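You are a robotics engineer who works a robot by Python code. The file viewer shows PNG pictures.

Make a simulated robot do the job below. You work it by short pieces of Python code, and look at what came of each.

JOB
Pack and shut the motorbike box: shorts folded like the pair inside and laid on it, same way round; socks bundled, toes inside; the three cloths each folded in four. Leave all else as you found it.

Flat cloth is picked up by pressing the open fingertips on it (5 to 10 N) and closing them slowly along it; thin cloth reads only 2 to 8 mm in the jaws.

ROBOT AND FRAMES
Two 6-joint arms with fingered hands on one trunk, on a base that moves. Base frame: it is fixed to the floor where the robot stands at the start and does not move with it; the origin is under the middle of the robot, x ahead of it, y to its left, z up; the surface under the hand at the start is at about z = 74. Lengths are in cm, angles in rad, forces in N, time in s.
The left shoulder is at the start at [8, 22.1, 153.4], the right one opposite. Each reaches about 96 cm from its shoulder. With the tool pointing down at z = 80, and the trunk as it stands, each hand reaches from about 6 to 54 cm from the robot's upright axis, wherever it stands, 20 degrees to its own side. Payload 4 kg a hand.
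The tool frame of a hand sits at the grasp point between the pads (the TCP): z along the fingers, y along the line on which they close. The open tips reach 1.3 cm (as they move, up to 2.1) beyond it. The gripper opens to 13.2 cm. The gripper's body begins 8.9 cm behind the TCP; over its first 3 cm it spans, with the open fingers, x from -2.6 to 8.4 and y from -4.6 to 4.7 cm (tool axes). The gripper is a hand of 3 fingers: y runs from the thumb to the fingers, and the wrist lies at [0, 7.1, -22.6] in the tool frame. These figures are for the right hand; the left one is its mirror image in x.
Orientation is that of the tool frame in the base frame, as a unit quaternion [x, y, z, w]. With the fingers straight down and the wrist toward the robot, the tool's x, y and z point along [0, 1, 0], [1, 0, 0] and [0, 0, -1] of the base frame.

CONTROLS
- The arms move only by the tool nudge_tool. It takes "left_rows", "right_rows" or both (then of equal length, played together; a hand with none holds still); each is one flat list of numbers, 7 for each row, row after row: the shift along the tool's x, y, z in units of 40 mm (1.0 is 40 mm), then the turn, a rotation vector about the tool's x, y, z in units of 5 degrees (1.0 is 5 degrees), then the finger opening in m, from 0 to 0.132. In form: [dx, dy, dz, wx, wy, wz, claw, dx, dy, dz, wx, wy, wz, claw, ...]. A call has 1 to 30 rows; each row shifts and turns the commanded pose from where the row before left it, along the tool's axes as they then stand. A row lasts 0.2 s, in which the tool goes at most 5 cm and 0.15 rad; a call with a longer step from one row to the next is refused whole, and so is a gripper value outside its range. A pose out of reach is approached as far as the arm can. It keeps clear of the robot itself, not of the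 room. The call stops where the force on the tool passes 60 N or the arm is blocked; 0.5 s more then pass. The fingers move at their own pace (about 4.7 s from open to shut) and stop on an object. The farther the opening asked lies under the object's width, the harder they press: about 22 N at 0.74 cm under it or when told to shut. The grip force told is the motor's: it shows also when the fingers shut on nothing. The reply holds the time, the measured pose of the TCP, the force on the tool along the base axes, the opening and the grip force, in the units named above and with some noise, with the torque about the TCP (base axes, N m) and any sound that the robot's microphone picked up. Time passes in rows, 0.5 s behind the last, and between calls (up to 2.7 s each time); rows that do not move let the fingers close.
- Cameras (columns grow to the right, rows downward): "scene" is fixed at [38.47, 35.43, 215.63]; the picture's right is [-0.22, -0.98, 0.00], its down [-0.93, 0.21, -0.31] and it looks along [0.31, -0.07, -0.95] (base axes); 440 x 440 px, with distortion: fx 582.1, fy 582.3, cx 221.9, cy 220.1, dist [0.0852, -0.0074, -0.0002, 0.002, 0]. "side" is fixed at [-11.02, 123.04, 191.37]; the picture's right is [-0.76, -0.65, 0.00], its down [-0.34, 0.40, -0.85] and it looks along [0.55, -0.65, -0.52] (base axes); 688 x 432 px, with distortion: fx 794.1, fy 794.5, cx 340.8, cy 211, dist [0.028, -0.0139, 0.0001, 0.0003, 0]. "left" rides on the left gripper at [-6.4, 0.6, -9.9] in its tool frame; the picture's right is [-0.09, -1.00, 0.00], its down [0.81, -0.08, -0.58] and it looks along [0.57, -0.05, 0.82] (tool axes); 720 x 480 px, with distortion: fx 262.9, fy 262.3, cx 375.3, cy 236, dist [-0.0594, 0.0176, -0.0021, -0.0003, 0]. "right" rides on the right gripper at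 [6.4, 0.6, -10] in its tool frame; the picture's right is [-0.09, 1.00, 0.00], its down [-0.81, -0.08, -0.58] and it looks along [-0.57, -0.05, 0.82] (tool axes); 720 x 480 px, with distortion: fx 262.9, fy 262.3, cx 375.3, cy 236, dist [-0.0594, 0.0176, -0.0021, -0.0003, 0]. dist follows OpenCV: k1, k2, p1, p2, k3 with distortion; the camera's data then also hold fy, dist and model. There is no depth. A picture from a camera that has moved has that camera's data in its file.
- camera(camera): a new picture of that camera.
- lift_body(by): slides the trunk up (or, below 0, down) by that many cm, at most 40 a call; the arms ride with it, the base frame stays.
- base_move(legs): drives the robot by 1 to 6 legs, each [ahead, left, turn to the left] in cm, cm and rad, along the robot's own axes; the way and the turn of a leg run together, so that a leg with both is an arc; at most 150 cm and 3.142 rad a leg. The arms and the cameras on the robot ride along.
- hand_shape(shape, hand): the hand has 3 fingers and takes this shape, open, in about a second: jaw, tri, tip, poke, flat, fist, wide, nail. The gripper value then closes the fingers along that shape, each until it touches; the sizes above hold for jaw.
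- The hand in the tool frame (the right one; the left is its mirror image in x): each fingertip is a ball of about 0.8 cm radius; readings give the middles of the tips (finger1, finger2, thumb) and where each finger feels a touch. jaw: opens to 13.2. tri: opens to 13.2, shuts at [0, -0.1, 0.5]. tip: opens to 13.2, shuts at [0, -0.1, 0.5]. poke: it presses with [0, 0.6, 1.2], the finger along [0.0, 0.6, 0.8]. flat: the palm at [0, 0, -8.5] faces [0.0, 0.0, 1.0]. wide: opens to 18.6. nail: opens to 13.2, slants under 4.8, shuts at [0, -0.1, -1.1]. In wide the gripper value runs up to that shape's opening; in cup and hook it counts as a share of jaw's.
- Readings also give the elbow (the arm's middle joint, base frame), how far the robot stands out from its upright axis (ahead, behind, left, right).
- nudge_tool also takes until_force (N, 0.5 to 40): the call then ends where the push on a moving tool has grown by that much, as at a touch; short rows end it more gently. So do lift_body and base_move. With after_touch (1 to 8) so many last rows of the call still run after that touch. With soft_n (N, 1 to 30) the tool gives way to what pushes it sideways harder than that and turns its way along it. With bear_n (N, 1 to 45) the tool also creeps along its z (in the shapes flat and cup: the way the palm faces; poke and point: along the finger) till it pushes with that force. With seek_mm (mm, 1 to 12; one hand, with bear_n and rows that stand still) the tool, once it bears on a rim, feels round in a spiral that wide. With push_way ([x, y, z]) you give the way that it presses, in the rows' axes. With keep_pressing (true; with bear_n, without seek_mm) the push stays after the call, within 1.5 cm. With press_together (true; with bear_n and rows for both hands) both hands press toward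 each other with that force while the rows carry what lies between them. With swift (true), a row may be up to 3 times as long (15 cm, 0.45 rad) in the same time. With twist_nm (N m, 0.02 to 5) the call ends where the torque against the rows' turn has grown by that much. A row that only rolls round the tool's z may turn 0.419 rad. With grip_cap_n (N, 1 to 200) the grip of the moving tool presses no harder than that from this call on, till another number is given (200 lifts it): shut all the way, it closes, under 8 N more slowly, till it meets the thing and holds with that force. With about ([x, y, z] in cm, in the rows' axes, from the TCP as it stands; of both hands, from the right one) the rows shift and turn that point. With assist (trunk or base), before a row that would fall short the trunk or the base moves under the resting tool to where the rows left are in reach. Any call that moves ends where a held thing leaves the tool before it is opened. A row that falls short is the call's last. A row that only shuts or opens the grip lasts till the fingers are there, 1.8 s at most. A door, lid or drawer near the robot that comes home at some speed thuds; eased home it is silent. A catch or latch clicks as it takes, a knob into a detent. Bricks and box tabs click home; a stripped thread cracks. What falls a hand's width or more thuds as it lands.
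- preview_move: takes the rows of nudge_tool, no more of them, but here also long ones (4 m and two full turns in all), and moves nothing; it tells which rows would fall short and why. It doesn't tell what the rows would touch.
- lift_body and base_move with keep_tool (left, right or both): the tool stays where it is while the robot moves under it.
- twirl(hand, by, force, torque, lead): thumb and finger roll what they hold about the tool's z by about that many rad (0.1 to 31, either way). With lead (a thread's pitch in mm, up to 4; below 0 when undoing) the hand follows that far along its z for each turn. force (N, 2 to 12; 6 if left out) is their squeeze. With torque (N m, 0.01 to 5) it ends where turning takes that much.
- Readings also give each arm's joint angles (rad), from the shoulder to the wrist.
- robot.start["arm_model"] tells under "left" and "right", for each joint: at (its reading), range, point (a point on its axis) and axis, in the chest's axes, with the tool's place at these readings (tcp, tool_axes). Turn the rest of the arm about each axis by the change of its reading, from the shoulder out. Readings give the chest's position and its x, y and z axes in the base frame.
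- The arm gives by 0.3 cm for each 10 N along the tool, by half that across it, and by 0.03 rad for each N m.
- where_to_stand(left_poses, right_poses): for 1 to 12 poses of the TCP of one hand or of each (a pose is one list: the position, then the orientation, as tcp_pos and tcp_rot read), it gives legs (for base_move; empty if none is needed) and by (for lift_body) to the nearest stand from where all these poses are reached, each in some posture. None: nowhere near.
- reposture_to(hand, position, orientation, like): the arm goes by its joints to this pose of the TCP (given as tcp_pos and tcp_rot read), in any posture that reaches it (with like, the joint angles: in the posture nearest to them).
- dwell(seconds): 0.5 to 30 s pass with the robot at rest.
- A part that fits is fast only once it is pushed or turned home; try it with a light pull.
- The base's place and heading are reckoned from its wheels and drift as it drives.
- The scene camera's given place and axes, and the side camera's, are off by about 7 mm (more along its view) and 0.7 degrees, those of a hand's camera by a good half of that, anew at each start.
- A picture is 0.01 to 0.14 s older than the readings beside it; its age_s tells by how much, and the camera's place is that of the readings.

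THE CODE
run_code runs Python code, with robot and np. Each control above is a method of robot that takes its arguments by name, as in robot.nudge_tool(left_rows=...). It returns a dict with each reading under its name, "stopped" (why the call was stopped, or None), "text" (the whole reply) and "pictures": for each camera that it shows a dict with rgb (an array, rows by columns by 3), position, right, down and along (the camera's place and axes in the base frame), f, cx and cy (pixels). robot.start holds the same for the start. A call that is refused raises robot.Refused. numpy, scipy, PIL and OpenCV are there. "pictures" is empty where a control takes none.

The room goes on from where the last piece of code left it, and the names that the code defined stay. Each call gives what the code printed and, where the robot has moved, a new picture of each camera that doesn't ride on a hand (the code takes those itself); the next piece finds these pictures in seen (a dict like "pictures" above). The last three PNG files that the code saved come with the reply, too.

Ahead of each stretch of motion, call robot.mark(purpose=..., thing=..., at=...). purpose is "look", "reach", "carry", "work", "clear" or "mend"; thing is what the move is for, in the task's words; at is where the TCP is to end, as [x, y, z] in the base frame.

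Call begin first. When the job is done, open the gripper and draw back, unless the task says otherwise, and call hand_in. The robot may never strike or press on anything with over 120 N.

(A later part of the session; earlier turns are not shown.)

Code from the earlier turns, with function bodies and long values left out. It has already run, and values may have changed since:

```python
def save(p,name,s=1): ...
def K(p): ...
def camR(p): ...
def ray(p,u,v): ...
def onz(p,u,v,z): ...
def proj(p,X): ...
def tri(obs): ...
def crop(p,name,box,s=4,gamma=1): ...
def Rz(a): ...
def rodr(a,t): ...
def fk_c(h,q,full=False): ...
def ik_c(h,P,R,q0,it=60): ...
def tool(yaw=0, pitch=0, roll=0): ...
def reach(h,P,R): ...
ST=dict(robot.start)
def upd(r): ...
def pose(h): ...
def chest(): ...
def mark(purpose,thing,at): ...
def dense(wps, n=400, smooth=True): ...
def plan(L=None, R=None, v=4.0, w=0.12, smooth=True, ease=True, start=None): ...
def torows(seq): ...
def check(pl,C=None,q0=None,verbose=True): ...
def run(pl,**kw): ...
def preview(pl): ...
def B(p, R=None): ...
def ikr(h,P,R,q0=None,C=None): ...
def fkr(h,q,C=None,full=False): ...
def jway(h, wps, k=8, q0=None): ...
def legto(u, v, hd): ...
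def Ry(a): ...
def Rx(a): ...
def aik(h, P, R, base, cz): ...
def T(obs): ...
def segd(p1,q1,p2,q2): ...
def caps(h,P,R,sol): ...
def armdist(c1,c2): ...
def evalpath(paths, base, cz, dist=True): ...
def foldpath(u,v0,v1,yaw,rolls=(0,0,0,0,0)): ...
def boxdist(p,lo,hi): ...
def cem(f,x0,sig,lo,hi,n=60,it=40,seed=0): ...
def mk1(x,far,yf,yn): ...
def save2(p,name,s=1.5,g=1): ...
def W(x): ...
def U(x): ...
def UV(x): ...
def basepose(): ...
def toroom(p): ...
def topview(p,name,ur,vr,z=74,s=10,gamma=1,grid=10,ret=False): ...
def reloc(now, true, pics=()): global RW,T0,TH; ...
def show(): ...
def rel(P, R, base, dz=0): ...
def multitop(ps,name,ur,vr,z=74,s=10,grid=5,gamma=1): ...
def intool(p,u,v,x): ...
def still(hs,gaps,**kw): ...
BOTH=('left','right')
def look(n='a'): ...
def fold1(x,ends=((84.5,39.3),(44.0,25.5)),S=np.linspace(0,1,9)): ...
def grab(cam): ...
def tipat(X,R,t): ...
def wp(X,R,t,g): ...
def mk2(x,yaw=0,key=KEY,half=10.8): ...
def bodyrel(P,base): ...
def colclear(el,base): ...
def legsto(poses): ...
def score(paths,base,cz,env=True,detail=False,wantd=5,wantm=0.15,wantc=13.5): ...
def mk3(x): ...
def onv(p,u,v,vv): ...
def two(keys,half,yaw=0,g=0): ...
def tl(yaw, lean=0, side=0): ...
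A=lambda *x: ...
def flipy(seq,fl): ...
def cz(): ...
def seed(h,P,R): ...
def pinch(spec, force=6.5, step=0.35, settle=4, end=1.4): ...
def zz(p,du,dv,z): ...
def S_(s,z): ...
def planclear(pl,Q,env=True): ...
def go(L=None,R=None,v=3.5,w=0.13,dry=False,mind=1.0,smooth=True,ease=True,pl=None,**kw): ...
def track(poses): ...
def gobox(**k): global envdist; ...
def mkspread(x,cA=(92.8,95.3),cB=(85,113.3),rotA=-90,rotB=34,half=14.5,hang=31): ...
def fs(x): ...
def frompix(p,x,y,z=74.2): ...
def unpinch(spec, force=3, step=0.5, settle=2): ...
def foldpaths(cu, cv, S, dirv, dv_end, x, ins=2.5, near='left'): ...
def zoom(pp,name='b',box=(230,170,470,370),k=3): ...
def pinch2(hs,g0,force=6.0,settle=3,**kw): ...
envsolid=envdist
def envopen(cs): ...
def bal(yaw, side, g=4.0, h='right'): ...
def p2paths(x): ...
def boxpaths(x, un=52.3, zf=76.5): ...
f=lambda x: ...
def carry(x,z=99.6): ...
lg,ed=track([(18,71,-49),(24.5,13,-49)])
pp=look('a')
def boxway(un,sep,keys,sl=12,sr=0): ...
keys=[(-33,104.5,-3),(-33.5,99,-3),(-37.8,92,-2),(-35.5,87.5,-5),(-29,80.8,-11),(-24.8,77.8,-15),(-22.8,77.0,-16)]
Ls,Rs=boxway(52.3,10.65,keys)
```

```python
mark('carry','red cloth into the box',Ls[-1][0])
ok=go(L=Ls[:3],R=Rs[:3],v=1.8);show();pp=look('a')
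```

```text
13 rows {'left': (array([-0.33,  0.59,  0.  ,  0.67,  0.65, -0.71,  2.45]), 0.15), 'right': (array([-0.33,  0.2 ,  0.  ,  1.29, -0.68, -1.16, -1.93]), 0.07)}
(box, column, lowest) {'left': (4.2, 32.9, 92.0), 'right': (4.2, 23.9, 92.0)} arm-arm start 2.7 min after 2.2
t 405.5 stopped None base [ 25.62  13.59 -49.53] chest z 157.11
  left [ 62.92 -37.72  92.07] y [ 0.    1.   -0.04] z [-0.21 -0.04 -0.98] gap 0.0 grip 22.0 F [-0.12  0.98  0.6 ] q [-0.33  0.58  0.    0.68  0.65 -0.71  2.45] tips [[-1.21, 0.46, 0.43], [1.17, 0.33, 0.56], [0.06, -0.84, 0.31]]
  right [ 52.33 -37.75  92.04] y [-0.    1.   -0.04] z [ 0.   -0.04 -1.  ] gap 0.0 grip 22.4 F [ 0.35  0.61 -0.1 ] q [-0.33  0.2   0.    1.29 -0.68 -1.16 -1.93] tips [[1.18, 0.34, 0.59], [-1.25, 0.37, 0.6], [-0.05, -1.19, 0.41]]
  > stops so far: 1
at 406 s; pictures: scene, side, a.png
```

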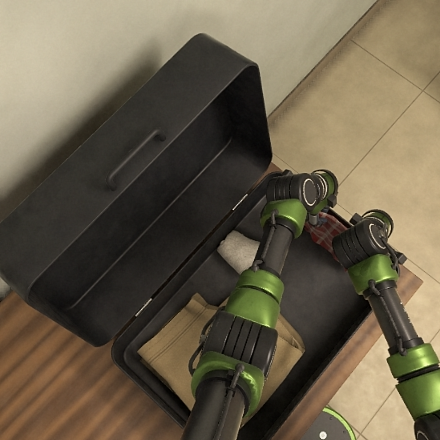

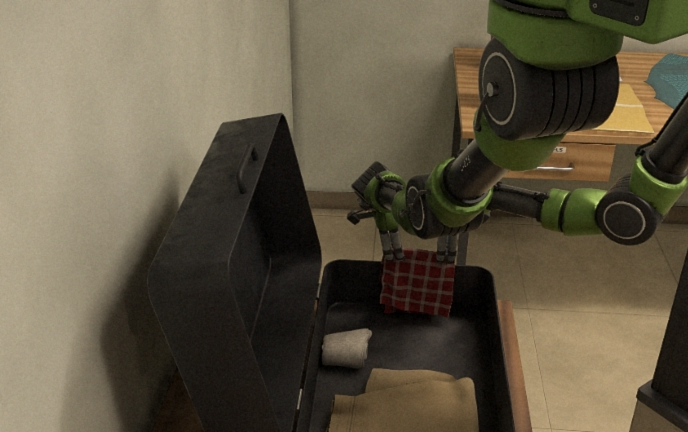

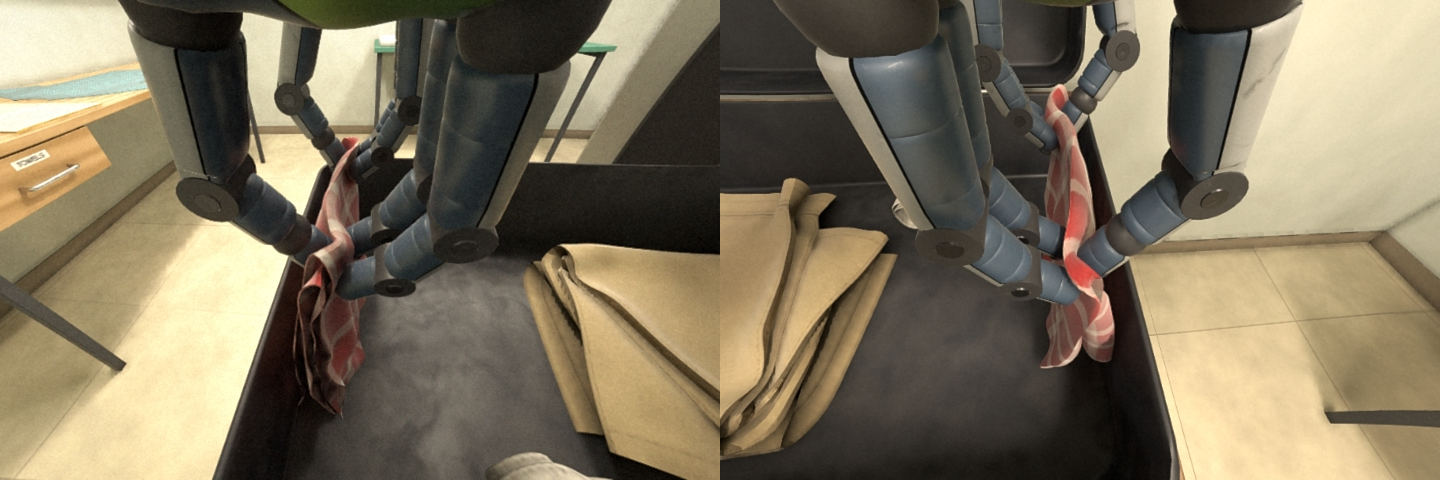

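```python
ok=go(L=Ls[3:],R=Rs[3:],v=1.8);show();pp=look('a')
```

```text
14 rows {'left': (array([-0.13,  0.32,  0.  ,  0.5 ,  1.6 , -0.62,  1.29]), 0.11), 'right': (array([-0.79,  0.35,  0.  ,  0.47, -1.15, -1.13, -0.93]), 0.1)}
(box, column, lowest) {'left': (2.6, 33.8, 77.0), 'right': (1.3, 27.8, 77.0)} arm-arm start 2.4 min after 2.3
t 409.7 stopped None base [ 25.62  13.59 -49.53] chest z 157.11
  left [ 62.84 -22.65  77.11] y [-0.    0.96 -0.27] z [-0.21 -0.27 -0.94] gap 0.0 grip 22.1 F [-0.42 -0.05  0.7 ] q [-0.14  0.32  0.    0.5   1.6  -0.62  1.3 ] tips [[-1.21, 0.46, 0.43], [1.17, 0.33, 0.56], [0.06, -0.84, 0.31]]
  right [ 52.26 -22.77  76.96] y [-0.    0.96 -0.27] z [ 0.   -0.27 -0.96] gap 0.0 grip 21.9 F [ 2.18 -0.94  2.1 ] q [-0.79  0.36  0.    0.44 -1.16 -1.12 -0.92] tips [[1.18, 0.34, 0.59], [-1.25, 0.37, 0.6], [-0.05, -1.19, 0.41]]
  > stops so far: 1
at 410 s; pictures: scene, side, a.png
```

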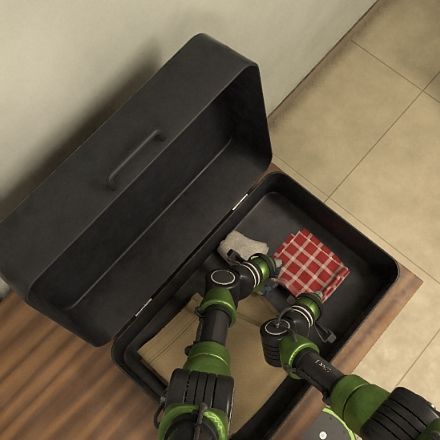

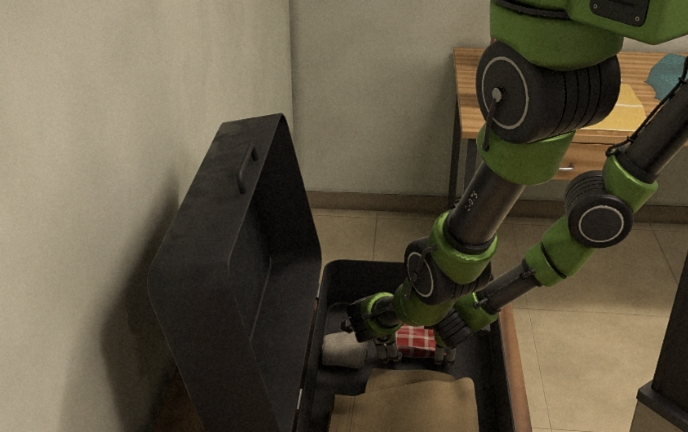

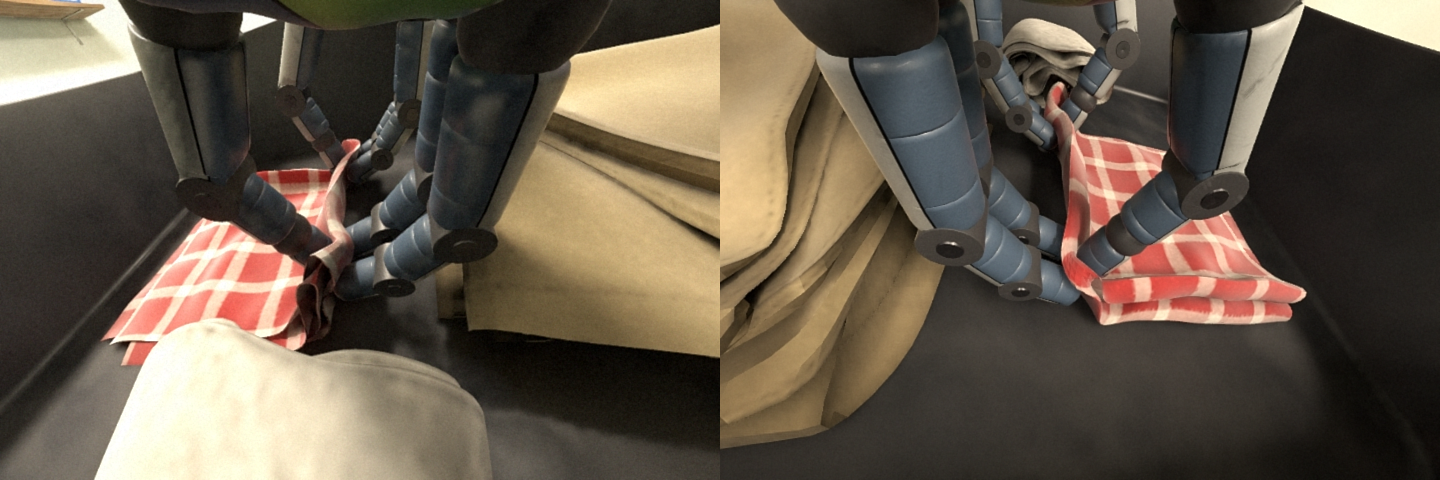

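```python
def both(keys,un,sep,sl=12,sr=0):
    return dict(L=[(A(un+sep+du,v,z),tl(90,ln,sl),g) for v,z,ln,g,du in keys],R=[(A(un+du,v,z),tl(90,ln,sr),g) for v,z,ln,g,du in keys])
mark('clear','red cloth',(63,-24,100))
go(**both([(-22.0,77.6,-16,3.0,0.2)],52.3,10.65),v=0.25,ease=False)
go(**both([(-19.8,79.8,-16,3.2,0.5),(-19.8,84,-12,3.5,0.8)],52.3,10.65),v=1.2)
show();pp=look('a')
```

```text
5 rows {'left': (array([-0.12,  0.26,  0.  ,  0.62,  1.51, -0.63,  1.4 ]), 0.02), 'right': (array([-0.81,  0.32,  0.  ,  0.54, -1.12, -1.16, -0.97]), 0.02)}
(box, column, lowest) {'left': (2.8, 31.9, 77.1), 'right': (1.2, 28.6, 77.0)} arm-arm start 2.3 min after 2.1
8 rows {'left': (array([-0.09,  0.06,  0.  ,  1.15,  1.01, -0.76,  1.98]), 0.1), 'right': (array([-0.83,  0.14,  0.  ,  1.07, -0.95, -1.33, -1.3 ]), 0.1)}
(box, column, lowest) {'left': (2.6, 25.4, 77.6), 'right': (1.6, 24.0, 77.6)} arm-arm start 2.1 min after 1.0
t 414.0 stopped None base [ 25.62  13.59 -49.53] chest z 157.11
  left [ 63.63 -19.86  83.91] y [-0.    0.98 -0.21] z [-0.21 -0.21 -0.96] gap 3.48 grip 0.1 F [0.35 0.61 0.3 ] q [-0.1   0.07  0.    1.14  1.02 -0.75  1.97] tips [[-1.22, 2.57, 0.43], [1.19, 2.41, 0.42], [-0.08, -2.7, 0.41]]
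  right [ 53.07 -19.75  83.99] y [ 0.    0.98 -0.21] z [ 0.01 -0.21 -0.98] gap 3.5 grip 0.1 F [ 0.8  -0.12  0.  ] q [-0.83  0.13  0.    1.07 -0.95 -1.32 -1.29] tips [[1.22, 2.54, 0.5], [-1.19, 2.5, 0.5], [0.08, -2.57, 0.36]]
  > stops so far: 1
at 414 s; pictures: scene, side, a.png
```

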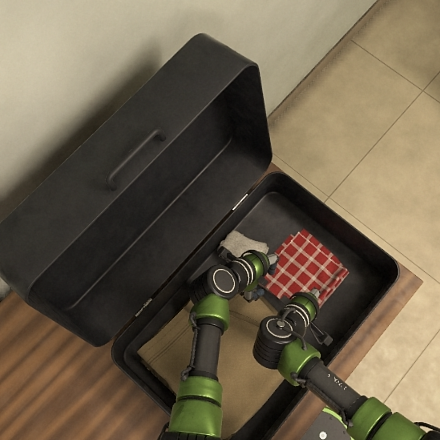

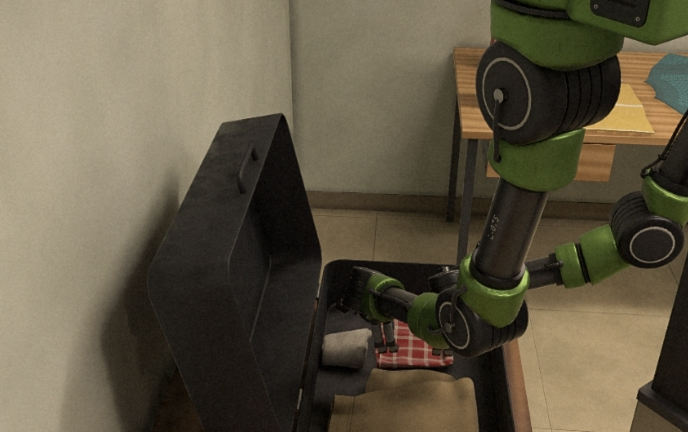

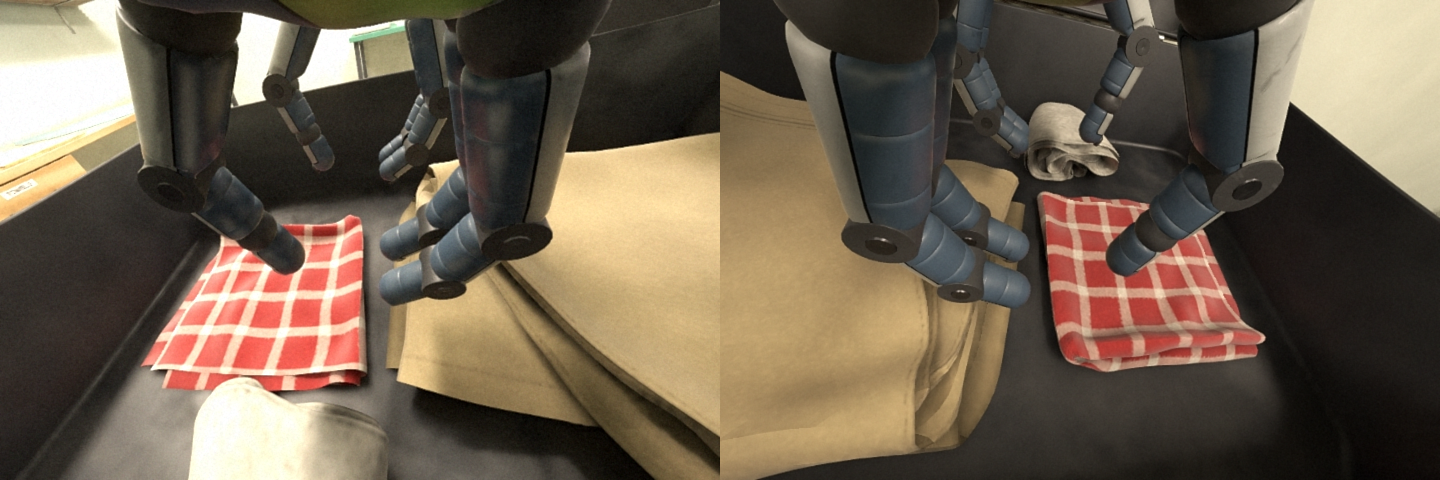

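```python
envdist=envsolid
def foldpaths2(cu,cv,S,dv_end,x,ins=2.2,sep=None,dirv=-1):
    # x: near pitch low, near pitch high, far pitch low, far pitch high, roll high, side L, side R, du shift at lay
    half=S/2-ins;H=S/2+74.1+2.5;P={'left':[],'right':[]};ve=cv+dv_end;du=x[7]
    for v,z,rl,d in[(cv,75.6,1.5,0),(ve-dirv*(S/2+3),H,x[4],du),(ve,76.4,-20*dirv,du),(ve,83,-12*dirv,du)]:
        hi_=z>80
        P['left'].append((A(cu-half+d,v,z),tool(90,x[1] if hi_ else x[0],rl)));P['right'].append((A(cu+half+d,v,z),tool(90,x[3] if hi_ else x[2],rl)))
    vc=ve-dirv*(S/4-1.3);hs=(sep or (S/2-4.2))/2
    for z in(75.7,81):
        P['left'].append((A(cu+du,vc+hs,z),tl(180,3,x[5])));P['right'].append((A(cu+du,vc-hs,z),tl(180,2,-x[6])))
    return P
lo2=[-10,-15,-10,-15,-10,0,0,0];hi2=[10,20,10,20,20,20,20,3]
for dv in(-8,-15):
    f=lambda x:score(foldpaths2(50,138.2,25,dv,x[4:]),x[:3],x[3],env=False,wantm=0.18,wantc=13.5,wantd=2.5)+0.01*abs(x[3]-154)+0.003*np.abs(x[4:]).sum()+0.001*(x[[4,6,9,10]]**2).sum()
    c,x=cem(f,[12,116,42,152,-3,0,4,10,15,12,8,0],[5,6,8,3]+[3]*8,[-5,50,-30,140]+lo2,[27,145,80,158]+hi2,n=60,it=28)
    d=score(foldpaths2(50,138.2,25,dv,x[4:]),x[:3],x[3],env=False,detail=True)
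    print(dv,'best',round(c,2),x.round(1),np.round([d[1],d[2],d[5]],2))
    for h in BOTH: print(h,np.round(d[4][h],2)[:,[0,1,3,4,5,6]].tolist())
```

```text
-8 best 0.74 [ 17.3 117.1  49.3 155.7   0.7   0.9  -0.4  -0.1  19.2  12.4  12.1   0.4] [ 0.18  2.15 15.63]
left [[-0.66, 0.07, 1.0, 0.69, -1.29, 1.09], [-0.65, -0.08, 1.62, 0.36, -1.6, 1.35], [-1.11, 0.06, 1.07, 0.39, -1.06, 1.63], [-1.01, -0.05, 1.4, 0.5, -1.29, 1.59], [-0.69, 0.25, 0.74, 0.65, -0.45, 2.54], [-0.69, 0.13, 1.09, 0.46, -0.65, 2.77]]
right [[-0.17, 0.33, 0.63, -0.32, -1.56, -0.44], [-0.17, 0.11, 1.4, -0.19, -1.82, -0.56], [0.12, -0.1, 1.24, -0.25, -1.4, -0.75], [0.04, -0.12, 1.47, -0.33, -1.72, -0.74], [-0.42, -0.35, 1.38, -0.83, -0.83, -1.26], [-0.42, -0.43, 1.62, -0.74, -0.93, -1.41]]
-15 best 0.77 [ 23.5 110.4  57.8 156.1   0.2   6.   -0.6   2.4  20.   13.9  13.    2. ] [ 0.18  2.23 13.89]
left [[-0.54, 0.07, 0.98, 0.6, -1.43, 0.89], [-0.73, -0.17, 1.68, 0.36, -1.54, 1.23], [-1.22, 0.01, 1.11, 0.39, -1.08, 1.6], [-1.13, -0.15, 1.48, 0.51, -1.23, 1.49], [-0.77, 0.22, 0.77, 0.74, -0.49, 2.42], [-0.77, 0.1, 1.11, 0.54, -0.68, 2.67]]
right [[-0.21, 0.35, 0.58, -0.21, -1.57, -0.29], [-0.12, -0.07, 1.59, -0.18, -1.83, -0.44], [0.22, -0.26, 1.37, -0.24, -1.38, -0.71], [0.09, -0.3, 1.61, -0.32, -1.7, -0.61], [-0.59, -0.45, 1.42, -0.85, -0.98, -0.97], [-0.59, -0.53, 1.65, -0.78, -1.08, -1.09]]
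at 414 s; pictures: none, as the robot has not moved
```

```python
f=lambda x:score(foldpaths2(50,138.2,25,-9,x[3:]),x[:3],157.1,env=False,wantm=0.2,wantc=13.5,wantd=2.5)+0.003*np.abs(x[3:]).sum()+0.001*(x[[3,5,8,9]]**2).sum()
c,x=cem(f,[20,116,52,0,0,0,0,18,12,12,0],[3,4,5]+[2]*8,[-5,50,-30]+lo2,[26,145,80]+hi2,n=60,it=25)
d=score(foldpaths2(50,138.2,25,-9,x[3:]),x[:3],157.1,env=False,detail=True)
print(round(c,2),x.round(1),np.round([d[1],d[2],d[5]],2))
for h in BOTH: print(h,np.round(d[4][h],2)[:,[0,1,3,4,5,6]].tolist())
bY=x[:3].copy()
TL=rel(A(40,139,99),tool(92,2,16),bY);TR=rel(A(62,137,99),tool(92,8,16),bY);print(TL[0],TR[0])
envdist=envopen
Ls=[(A(62,-16,92),tl(65,-4,9),5),(*TL,6)];Rs=[(A(50.5,-23,92),tl(65,-4,-2),5),(*TR,6)]
go(L=Ls,R=Rs,dry=True)
```

```text
0.71 [ 19.  116.1  55.3  -0.1   0.    0.   -0.1  19.4  12.9  11.6   0. ] [ 0.2   2.15 16.11]
left [[-0.7, 0.14, 0.86, 0.68, -1.28, 1.01], [-0.72, -0.06, 1.55, 0.35, -1.58, 1.32], [-1.17, 0.08, 0.99, 0.4, -1.03, 1.58], [-1.08, -0.03, 1.34, 0.51, -1.28, 1.54], [-0.75, 0.32, 0.57, 0.84, -0.4, 2.32], [-0.75, 0.16, 1.0, 0.53, -0.61, 2.66]]
right [[-0.11, 0.28, 0.66, -0.3, -1.55, -0.4], [-0.1, 0.02, 1.46, -0.18, -1.8, -0.52], [0.21, -0.18, 1.26, -0.26, -1.35, -0.72], [0.12, -0.2, 1.5, -0.32, -1.68, -0.7], [-0.45, -0.39, 1.35, -0.87, -0.88, -1.1], [-0.45, -0.48, 1.59, -0.78, -0.98, -1.24]]
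[ 42.39 -12.53  99.  ] [ 34.82 -33.28  99.  ]
16 rows {'left': (array([-0.82, -0.11,  0.  ,  1.89,  0.43, -1.77,  1.53]), 0.15), 'right': (array([-0.07, -0.15,  0.  ,  1.92, -0.37, -2.01, -0.63]), 0.1)}
(box, column, lowest) {'left': (4.0, 19.7, 83.9), 'right': (6.1, 18.8, 84.0)} arm-arm start 1.0 min after 1.0
NOT RUN, short: [('right', 14, 0.6, 0.02), ('right', 15, 0.9, 0.04), ('right', 16, 1.0, 0.04)]
at 414 s; pictures: none, as the robot has not moved
```

```python
TL=rel(A(43,139,98),tool(92,0,16),bY);TR=rel(A(62,137,98),tool(92,11,21),bY)
Ls=[(A(63,-15,92),tl(65,-4,9),5),(*TL,6)];Rs=[(A(50.5,-24,92),tl(65,-2,-3),5),(*TR,6)]
mark('clear','box',TL[0])
ok=go(L=Ls,R=Rs);show()
envdist=envsolid
lg,ed=track([(17,55,-20),(18.5,116,55)]);print(np.round(lg,2),ed)
lg,ed=track([(12,60,3),(18.5,116,55)]);print(np.round(lg,2),ed)
```

```text
16 rows {'left': (array([-0.84, -0.02,  0.  ,  1.77,  0.43, -1.76,  1.55]), 0.16), 'right': (array([-0.07, -0.21,  0.  ,  1.94, -0.34, -1.92, -0.56]), 0.11)}
(box, column, lowest) {'left': (3.4, 21.0, 83.9), 'right': (6.1, 16.9, 84.0)} arm-arm start 1.0 min after 0.6
NOT RUN, arms near [1.0, 1.4, 2.8, 4.2, 5.3, 5.5, 5.4, 5.2, 5.0, 4.7, 4.4, 4.2, 4.0, 3.5, 3.3, 1.5, 0.6]
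t 414.0 stopped None base [ 25.62  13.59 -49.53] chest z 157.11
  left [ 63.63 -19.86  83.91] y [-0.    0.98 -0.21] z [-0.21 -0.21 -0.96] gap 3.48 grip 0.1 F [0.35 0.61 0.3 ] q [-0.1   0.07  0.    1.14  1.02 -0.75  1.97] tips [[-1.22, 2.57, 0.43], [1.19, 2.41, 0.42], [-0.08, -2.7, 0.41]]
  right [ 53.07 -19.75  83.99] y [ 0.    0.98 -0.21] z [ 0.01 -0.21 -0.98] gap 3.5 grip 0.1 F [ 0.8  -0.12  0.  ] q [-0.83  0.13  0.    1.07 -0.95 -1.32 -1.29] tips [[1.22, 2.54, 0.5], [-1.19, 2.5, 0.5], [0.08, -2.57, 0.36]]
  > stops so far: 1
left [(66, -12, -3.5), (67, -4, -3.5), (69, 4, -3.5), (69, 12, -3.5), (69, 20, 1.9), (69, 28, 10.0), (68, 37, 18.1), (67, 45, 26.2), (72, 60, 41.2), (75, 75, 56.9), (76, 91, 72.9), (74, 107, 88.7), (69, 123, 99.0), (62, 137, 99.0), (53, 150, 99.0), (41, 161, 99.0)]
right [(55, -13, -3.5), (57, -5, -3.5), (58, 2, -3.5), (59, 10, -3.5), (59, 17, -1.5), (59, 25, 6.0), (58, 32, 13.5), (57, 40, 20.9), (64, 53, 34.0), (68, 68, 44.3), (70, 82, 52.2), (70, 98, 61.4), (66, 112, 70.8), (61, 126, 81.4), (54, 139, 91.7), (44, 151, 99.0)]
base u max 28.1
[[-31.04  29.42   0.52]
 [ 21.26  62.06   1.31]] -3.5
left [(68, -9, -3.5), (71, 2, -3.5), (73, 14, -3.5), (73, 25, 6.8), (72, 37, 18.3), (70, 48, 29.7), (66, 59, 40.8), (62, 70, 51.4), (64, 82, 63.3), (65, 94, 75.4), (64, 106, 87.4), (62, 118, 97.6), (59, 129, 99.0), (54, 141, 99.0), (48, 151, 99.0), (41, 161, 99.0)]
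right [(57, -10, -3.5), (61, 0, -3.5), (63, 10, -3.5), (64, 21, 2.0), (63, 31, 12.5), (62, 42, 22.8), (59, 52, 31.8), (55, 61, 40.6), (58, 73, 44.9), (60, 84, 51.0), (61, 96, 58.3), (60, 108, 66.4), (58, 119, 75.0), (54, 130, 83.8), (50, 141, 92.7), (44, 151, 99.0)]
base u max 26.4
[[-31.95  38.59   0.92]
 [ 33.99  47.44   0.91]] -3.5
at 414 s; pictures: none, as the robot has not moved
```

```python
envdist=envopen
TL=rel(A(41.5,140,98),tool(92,1,16),bY);TR=rel(A(65,137,98),tool(92,10,21),bY)
Ls=[(A(63,-15,92),tl(65,-4,9),5),(*TL,6)];Rs=[(A(50.5,-24,92),tl(65,-2,-3),5),(*TR,6)]
mark('clear','box',TL[0])
ok=go(L=Ls,R=Rs);show()
envdist=envsolid
if ok:
  for ps in([(15,55,-20),(18.5,116,55)],[(13,60,0),(18.5,116,55)],[(18.5,116,55)]):
    lg,ed=track(ps);print(np.round(lg,2),ed)
```

```text
16 rows {'left': (array([-0.8 , -0.06,  0.  ,  1.81,  0.43, -1.77,  1.51]), 0.16), 'right': (array([ 0.03, -0.16,  0.  ,  1.9 , -0.35, -1.91, -0.66]), 0.11)}
(box, column, lowest) {'left': (3.4, 20.4, 83.9), 'right': (6.1, 18.2, 84.0)} arm-arm start 1.0 min after 1.3
t 418.1 stopped None base [ 25.62  13.59 -49.53] chest z 157.11
  left [ 43.   -14.25  98.08] y [ 0.94 -0.21  0.27] z [ 0.26 -0.09 -0.96] gap 5.86 grip 0.0 F [-0.17  1.4   1.  ] q [-0.8  -0.06  0.    1.81  0.43 -1.76  1.51] tips [[-1.17, 3.69, 0.51], [1.17, 3.73, 0.5], [-0.06, -3.78, 0.4]]
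  right [ 34.01 -36.28  98.03] y [ 0.91 -0.21  0.35] z [ 0.3  -0.26 -0.92] gap 5.88 grip 0.2 F [2.29 0.49 1.7 ] q [ 0.03 -0.15  0.    1.89 -0.34 -1.9  -0.66] tips [[1.24, 3.75, 0.43], [-1.12, 3.62, 0.54], [-0.06, -3.91, 0.41]]
  > stops so far: 1
left [(45, -8, 9.5), (46, -1, 9.5), (47, 6, 9.5), (47, 12, 9.5), (47, 19, 10.0), (46, 26, 13.2), (45, 33, 18.0), (44, 39, 23.6), (51, 51, 33.6), (56, 63, 44.2), (59, 77, 55.3), (60, 90, 68.4), (58, 103, 82.4), (54, 116, 95.5), (49, 129, 99.0), (41, 140, 99.0)]
right [(37, -30, 9.9), (40, -24, 9.4), (42, -18, 9.4), (44, -11, 9.4), (45, -4, 9.4), (46, 2, 9.4), (47, 9, 9.4), (47, 16, 9.4), (58, 28, 14.5), (66, 42, 25.9), (73, 57, 36.8), (76, 73, 51.2), (77, 90, 62.2), (76, 106, 71.8), (71, 122, 81.6), (65, 137, 91.5)]
base u max 27.1
[[-32.7   28.27   0.52]
 [ 23.31  61.42   1.31]] 9.37016180479499
left [(47, -6, 9.5), (49, 2, 9.5), (51, 11, 9.5), (52, 20, 10.3), (52, 29, 15.2), (51, 38, 22.3), (48, 47, 30.1), (45, 55, 37.3), (49, 65, 46.5), (52, 76, 56.6), (54, 87, 67.2), (54, 98, 77.8), (52, 109, 88.3), (50, 120, 98.6), (46, 130, 99.0), (41, 140, 99.0)]
right [(40, -29, 9.4), (45, -21, 9.4), (50, -12, 9.4), (53, -4, 9.4), (55, 6, 9.4), (57, 15, 9.4), (57, 25, 12.2), (56, 34, 18.9), (63, 46, 29.2), (68, 58, 38.7), (71, 71, 49.7), (73, 84, 57.3), (73, 98, 65.4), (72, 111, 73.9), (69, 124, 82.6), (65, 137, 91.5)]
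base u max 26.3
[[-31.89  38.02   0.86]
 [ 31.95  48.99   0.96]] 9.37016180479499
left [(59, 1, 9.5), (70, 20, 4.1), (78, 41, 16.6), (80, 63, 39.1), (77, 85, 61.8), (69, 106, 83.7), (57, 125, 99.0), (41, 140, 99.0)]
right [(55, -22, 9.4), (72, -4, 3.4), (85, 18, -1.9), (92, 43, 21.3), (93, 68, 43.8), (89, 93, 60.8), (79, 116, 77.4), (65, 137, 91.5)]
base u max 47.2
[[ -2.57 118.38   1.82]] -1.946424825378159
at 418 s; pictures: scene, side
```

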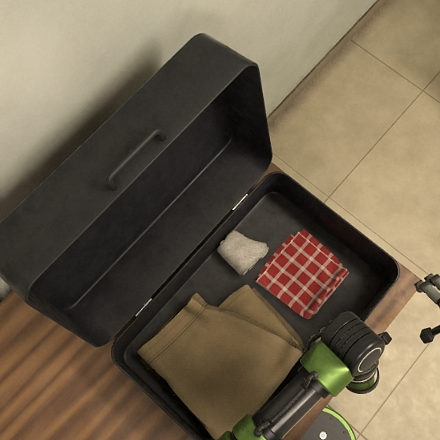

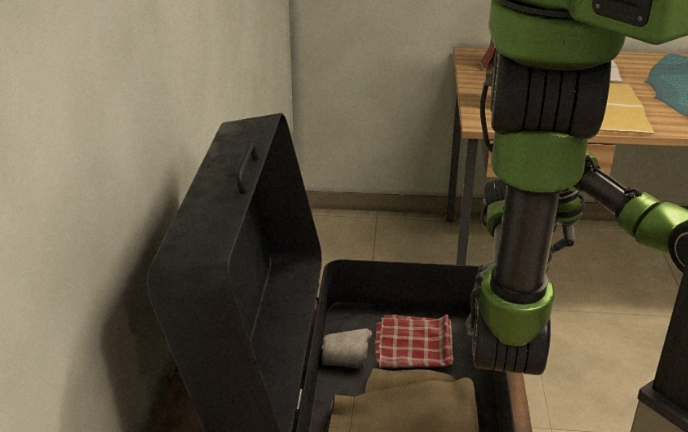

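```python
lg,ed=track([(12,60,0),(18.5,116,55)])
mark('reach','yellow cloth',(41.5,140,98))
upd(robot.base_move(legs=lg));show()
pp=look('a');multitop([pp['left'],pp['right']],'b.png',(28,100),(115,175),z=74.2,s=11)
```

```text
left [(46, -6, 9.5), (49, 3, 9.5), (51, 11, 9.5), (51, 20, 10.3), (51, 29, 15.3), (50, 38, 22.4), (48, 47, 30.1), (44, 55, 37.3), (49, 65, 46.4), (51, 76, 56.5), (53, 87, 67.2), (53, 98, 77.7), (52, 109, 88.2), (50, 120, 98.5), (46, 130, 99.0), (41, 140, 99.0)]
right [(40, -29, 9.4), (45, -21, 9.4), (49, -12, 9.4), (52, -3, 9.4), (55, 6, 9.4), (56, 15, 9.4), (56, 25, 12.2), (55, 34, 18.9), (62, 46, 29.1), (67, 58, 38.9), (71, 71, 49.8), (73, 84, 57.2), (73, 98, 65.3), (72, 111, 73.8), (69, 124, 82.6), (65, 137, 91.5)]
base u max 26.2
t 423.8 stopped None base [ 13.37 113.58  63.  ] chest z 157.11
  left [ 32.14 141.15  98.05] y [-0.16  0.95  0.27] z [-0.02  0.27 -0.96] gap 5.86 grip 0.0 F [-0.46 -0.91  1.  ] q [-0.8  -0.07  0.    1.81  0.43 -1.76  1.51] tips [[-1.17, 3.69, 0.51], [1.17, 3.73, 0.5], [-0.06, -3.78, 0.4]]
  right [ 55.95 141.31  98.06] y [-0.16  0.92  0.35] z [ 0.12  0.37 -0.92] gap 5.88 grip 0.1 F [-1.35  1.69  1.2 ] q [ 0.03 -0.16  0.    1.9  -0.34 -1.91 -0.66] tips [[1.24, 3.75, 0.43], [-1.12, 3.62, 0.54], [-0.06, -3.91, 0.41]]
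  > stops so far: 1
  > cut short: leg 2
at 424 s; pictures: scene, side, a.png, b.png
```

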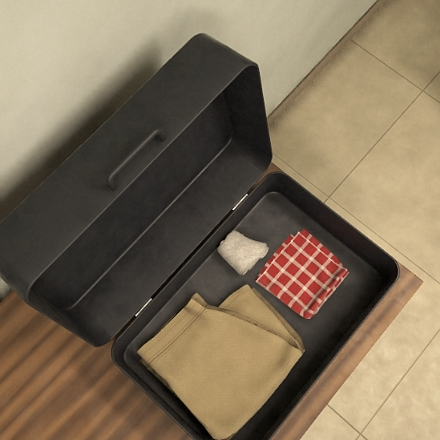

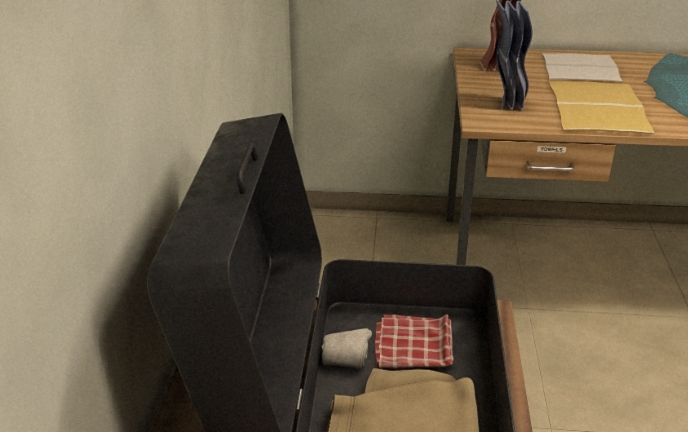

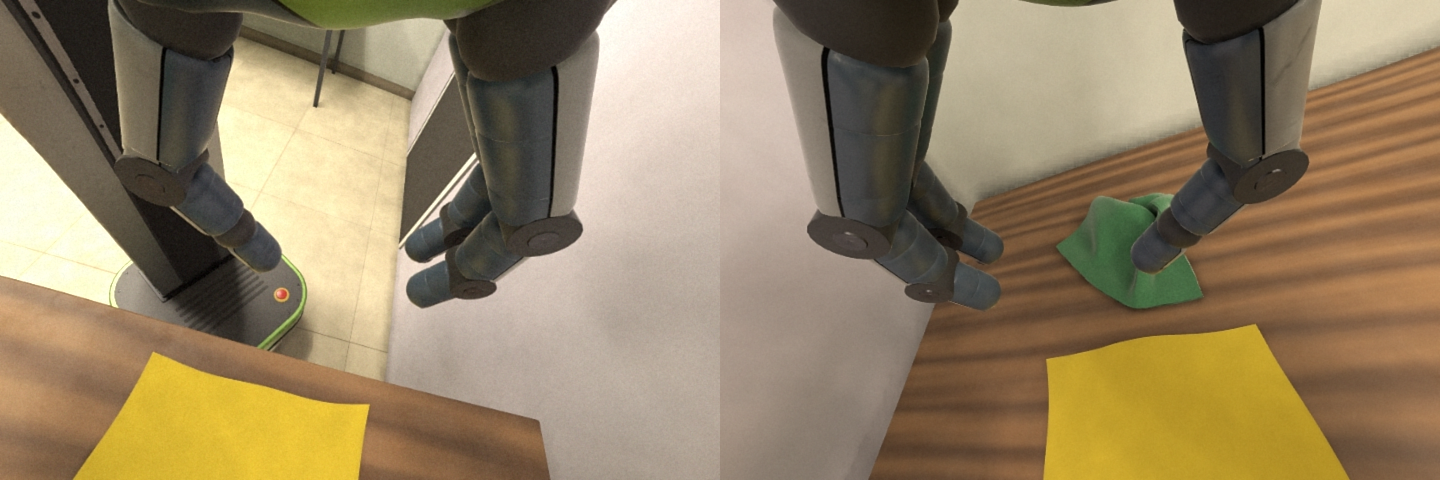

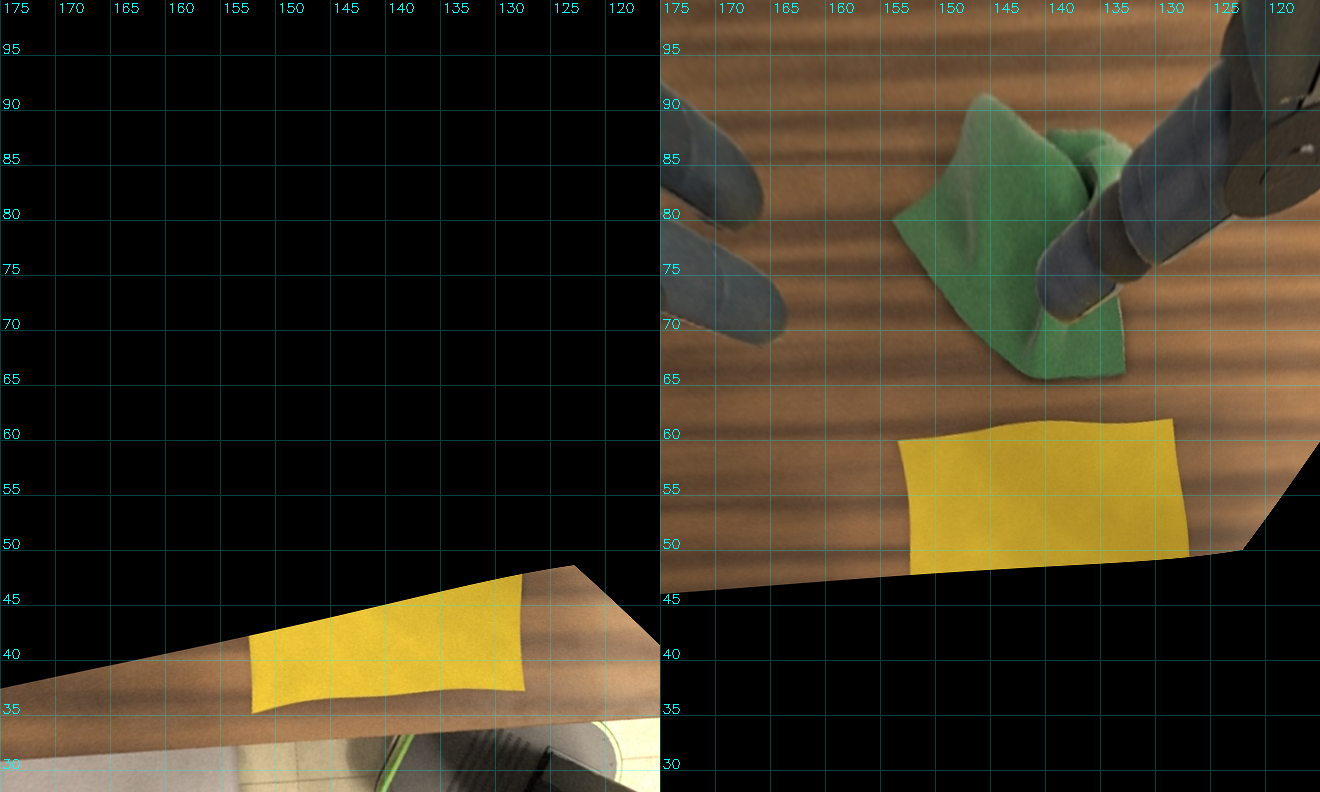

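```python
print(ST['text'][-400:])
reloc([(34.7,115),(31.0,175),(37.2,127.3)],[(34.6,113.2),(34.6,173.3),(37.8,125.4)],[pp['left'],pp['right']]);show()
YC=[frompix(pp['left'],153,352),frompix(pp['left'],369.5,404),frompix(pp['right'],1256-720,324.5),frompix(pp['right'],1047-720,358.5)]
print(np.round(YC,1))
cY=np.mean(YC,0);print(cY)
for dv in(-4,-9):
  for czz in(157.1,154):
    f=lambda x:score(foldpaths2(cY[0],cY[1],25,dv,x),basepose(),czz,env=False,wantm=0.15,wantc=13,wantd=2.0)+0.003*np.abs(x).sum()+0.001*(x[[0,2,5,6]]**2).sum()
    c,x=cem(f,[0,0,0,0,18,12,12,0],[3]*8,lo2,hi2,n=40,it=18)
    d=score(foldpaths2(cY[0],cY[1],25,dv,x),basepose(),czz,env=False,detail=True)
    print(dv,czz,round(c,2),x.round(1),np.round([d[1],d[2],d[5]],2))
    for h in BOTH: print(h,np.round(d[4][h],2)[:,[0,1,3,4,5,6]].tolist())
```

```text
41]]
right_joint angles: [0.03, -0.159, 0.0, 1.895, -0.344, -1.906, -0.658]
right_elbow: [-38.6, 107.4, 119.5]
trunk travel left (down, up): [-82.4, 1.6]
robot x, y, heading: [-59.05, 97.32, 1.763]
stands out: [49.0, 29.0, 33.0, 31.0]
chest position: [-59.57, 97.84, 157.11]
chest axes: [[-0.1915, 0.9815, -0.0034], [-0.9815, -0.1915, -0.0024], [-0.003, 0.0028, 1.0]]
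stops so far: 1
cut short: leg 2
reloc deg -3.54 shift at pts [ 1.37 -1.8 ] res 0.06
t 423.8 stopped None base [ 13.2  113.12  59.46] chest z 157.11
  left [ 33.64 139.48  98.05] y [-0.11  0.96  0.27] z [-0.    0.27 -0.96] gap 5.86 grip 0.0 F [-0.51 -0.88  1.  ] q [-0.8  -0.07  0.    1.81  0.43 -1.76  1.51] tips [[-1.17, 3.69, 0.51], [1.17, 3.73, 0.5], [-0.06, -3.78, 0.4]]
  right [ 57.41 138.17  98.06] y [-0.1   0.93  0.35] z [ 0.15  0.36 -0.92] gap 5.88 grip 0.1 F [-1.24  1.77  1.2 ] q [ 0.03 -0.16  0.    1.9  -0.34 -1.91 -0.66] tips [[1.24, 3.75, 0.43], [-1.12, 3.62, 0.54], [-0.06, -3.91, 0.41]]
  > stops so far: 1
  > cut short: leg 2
[[ 37.9 125.3  74.2]
 [ 37.3 150.2  74.2]
 [ 62.7 125.   74.2]
 [ 62.3 150.   74.2]]
[ 50.02 137.6   74.2 ]
-4 157.1 30.51 [ 6.2  0.8  7.4  0.3 15.6  5.  15.6  0. ] [-9.    2.01 14.05]
left [[-0.72, 0.39, 0.46, 0.75, -1.13, 0.79], [-0.62, 0.22, 1.22, 0.39, -1.61, 1.12], [-1.01, 0.22, 0.8, 0.43, -0.99, 1.25], [-0.93, 0.17, 1.1, 0.5, -1.34, 1.32], [-0.75, 0.51, 0.46, 0.58, -0.43, 2.42]]
right [[0.01, 0.39, 0.46, -0.42, -1.42, -0.31], [-0.0, 0.29, 1.12, -0.22, -1.78, -0.54], [0.2, -0.02, 1.1, -0.32, -1.3, -0.55], [0.2, 0.01, 1.29, -0.32, -1.67, -0.7], [-0.15, -0.25, 1.25, -0.88, -0.7, -1.24], [-0.15, -0.34, 1.5, -0.75, -0.81, -1.41]]
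-4 154 30.32 [ 0.1 -0.2 -0.1  0.2 17.8 10.4  9.9  0.5] [-9.    2.   14.41]
left [[-0.74, 0.35, 0.66, 0.67, -1.31, 0.99], [-0.64, 0.21, 1.32, 0.36, -1.68, 1.19], [-1.01, 0.24, 0.88, 0.38, -1.16, 1.38], [-0.93, 0.16, 1.21, 0.49, -1.44, 1.38], [-0.71, 0.46, 0.67, 0.59, -0.62, 2.49]]
right [[0.07, 0.32, 0.71, -0.36, -1.61, -0.51], [0.02, 0.25, 1.27, -0.21, -1.85, -0.57], [0.28, -0.0, 1.19, -0.25, -1.44, -0.75], [0.21, -0.01, 1.41, -0.33, -1.76, -0.74], [-0.17, -0.26, 1.38, -0.76, -0.87, -1.44], [-0.17, -0.33, 1.61, -0.69, -0.99, -1.57]]
-9 157.1 30.52 [ 6.1  0.8  7.   0.5 19.1 13.   6.4  0. ] [-9.    1.83 13.04]
left [[-0.72, 0.39, 0.46, 0.75, -1.13, 0.79], [-0.75, 0.15, 1.31, 0.35, -1.56, 1.26], [-1.13, 0.23, 0.78, 0.43, -0.94, 1.37], [-1.05, 0.16, 1.1, 0.51, -1.29, 1.43], [-0.79, 0.51, 0.45, 0.76, -0.47, 2.38]]
right [[0.01, 0.4, 0.45, -0.42, -1.42, -0.31], [0.08, 0.12, 1.34, -0.22, -1.76, -0.62], [0.32, -0.11, 1.19, -0.34, -1.27, -0.66], [0.3, -0.09, 1.4, -0.36, -1.64, -0.79], [-0.12, -0.3, 1.31, -0.82, -0.81, -1.41], [-0.12, -0.38, 1.55, -0.73, -0.93, -1.56]]
-9 154 30.42 [-0.3 -0.1  0.6  0.8 20.  16.8  3.6  0. ] [-9.    2.01 13.01]
left [[-0.74, 0.36, 0.64, 0.66, -1.31, 1.0], [-0.77, 0.14, 1.41, 0.34, -1.65, 1.31], [-1.13, 0.24, 0.88, 0.39, -1.13, 1.5], [-1.05, 0.13, 1.24, 0.5, -1.39, 1.49], [-0.76, 0.41, 0.72, 0.67, -0.65, 2.53]]
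right [[0.06, 0.31, 0.72, -0.36, -1.61, -0.5], [0.08, 0.09, 1.47, -0.21, -1.84, -0.63], [0.38, -0.11, 1.3, -0.28, -1.42, -0.83], [0.3, -0.12, 1.52, -0.37, -1.73, -0.82], [-0.15, -0.33, 1.44, -0.76, -0.94, -1.53], [-0.15, -0.39, 1.66, -0.69, -1.05, -1.65]]
at 424 s; pictures: none, as the robot has not moved
```

```python
lg,_=legsto([(19.2,116.5,54)]);upd(robot.base_move(legs=lg));show()
RN,dN,_=bal(90,0)
Ls=[(A(40.0,137.7,83),tl(91,3,0),6)];Rs=[(A(60.3,137.5,83),tl(91,3,0),6)]
ok=go(L=Ls,R=Rs);show()
pp=look('a');multitop([pp['left'],pp['right']],'b.png',(32,68),(120,155),z=74.25,s=18)
```

```text
t 425.7 stopped None base [ 19.07 116.55  53.9 ] chest z 157.11
  left [ 42.11 140.38  98.15] y [-0.01  0.96  0.27] z [ 0.02  0.27 -0.96] gap 5.86 grip 0.1 F [-0.65 -0.89  1.3 ] q [-0.8  -0.06  0.    1.81  0.43 -1.76  1.51] tips [[-1.17, 3.69, 0.51], [1.17, 3.73, 0.5], [-0.06, -3.78, 0.4]]
  right [ 65.62 136.76  98.13] y [-0.01  0.94  0.35] z [ 0.18  0.35 -0.92] gap 5.88 grip 0.0 F [-0.46  1.74  2.  ] q [ 0.03 -0.16  0.    1.9  -0.34 -1.91 -0.66] tips [[1.24, 3.75, 0.43], [-1.12, 3.62, 0.54], [-0.06, -3.91, 0.41]]
  > stops so far: 1
6 rows {'left': (array([-0.72, -0.02,  0.  ,  1.3 ,  0.64, -1.46,  1.24]), 0.12), 'right': (array([-0.13,  0.08,  0.  ,  1.19, -0.32, -1.83, -0.51]), 0.17)}
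(box, column, lowest) {'left': (99.0, 20.6, 83.0), 'right': (92.1, 18.6, 83.0)} arm-arm start 5.2 min after 2.3
t 427.4 stopped None base [ 19.06 116.55  53.9 ] chest z 157.11
  left [ 40.04 137.75  82.95] y [-0.02  1.    0.05] z [-0.    0.05 -1.  ] gap 5.86 grip 0.0 F [-2.14 -0.91  1.9 ] q [-0.72 -0.02  0.    1.29  0.63 -1.45  1.23] tips [[-1.17, 3.69, 0.51], [1.17, 3.73, 0.5], [-0.06, -3.78, 0.4]]
  right [ 60.36 137.52  82.94] y [-0.01  1.    0.05] z [ 0.    0.05 -1.  ] gap 5.88 grip 0.0 F [-0.11 -0.57  0.3 ] q [-0.13  0.07  0.    1.19 -0.32 -1.83 -0.51] tips [[1.24, 3.75, 0.43], [-1.12, 3.62, 0.54], [-0.06, -3.91, 0.41]]
  > stops so far: 1
at 427 s; pictures: scene, side, a.png, b.png
```

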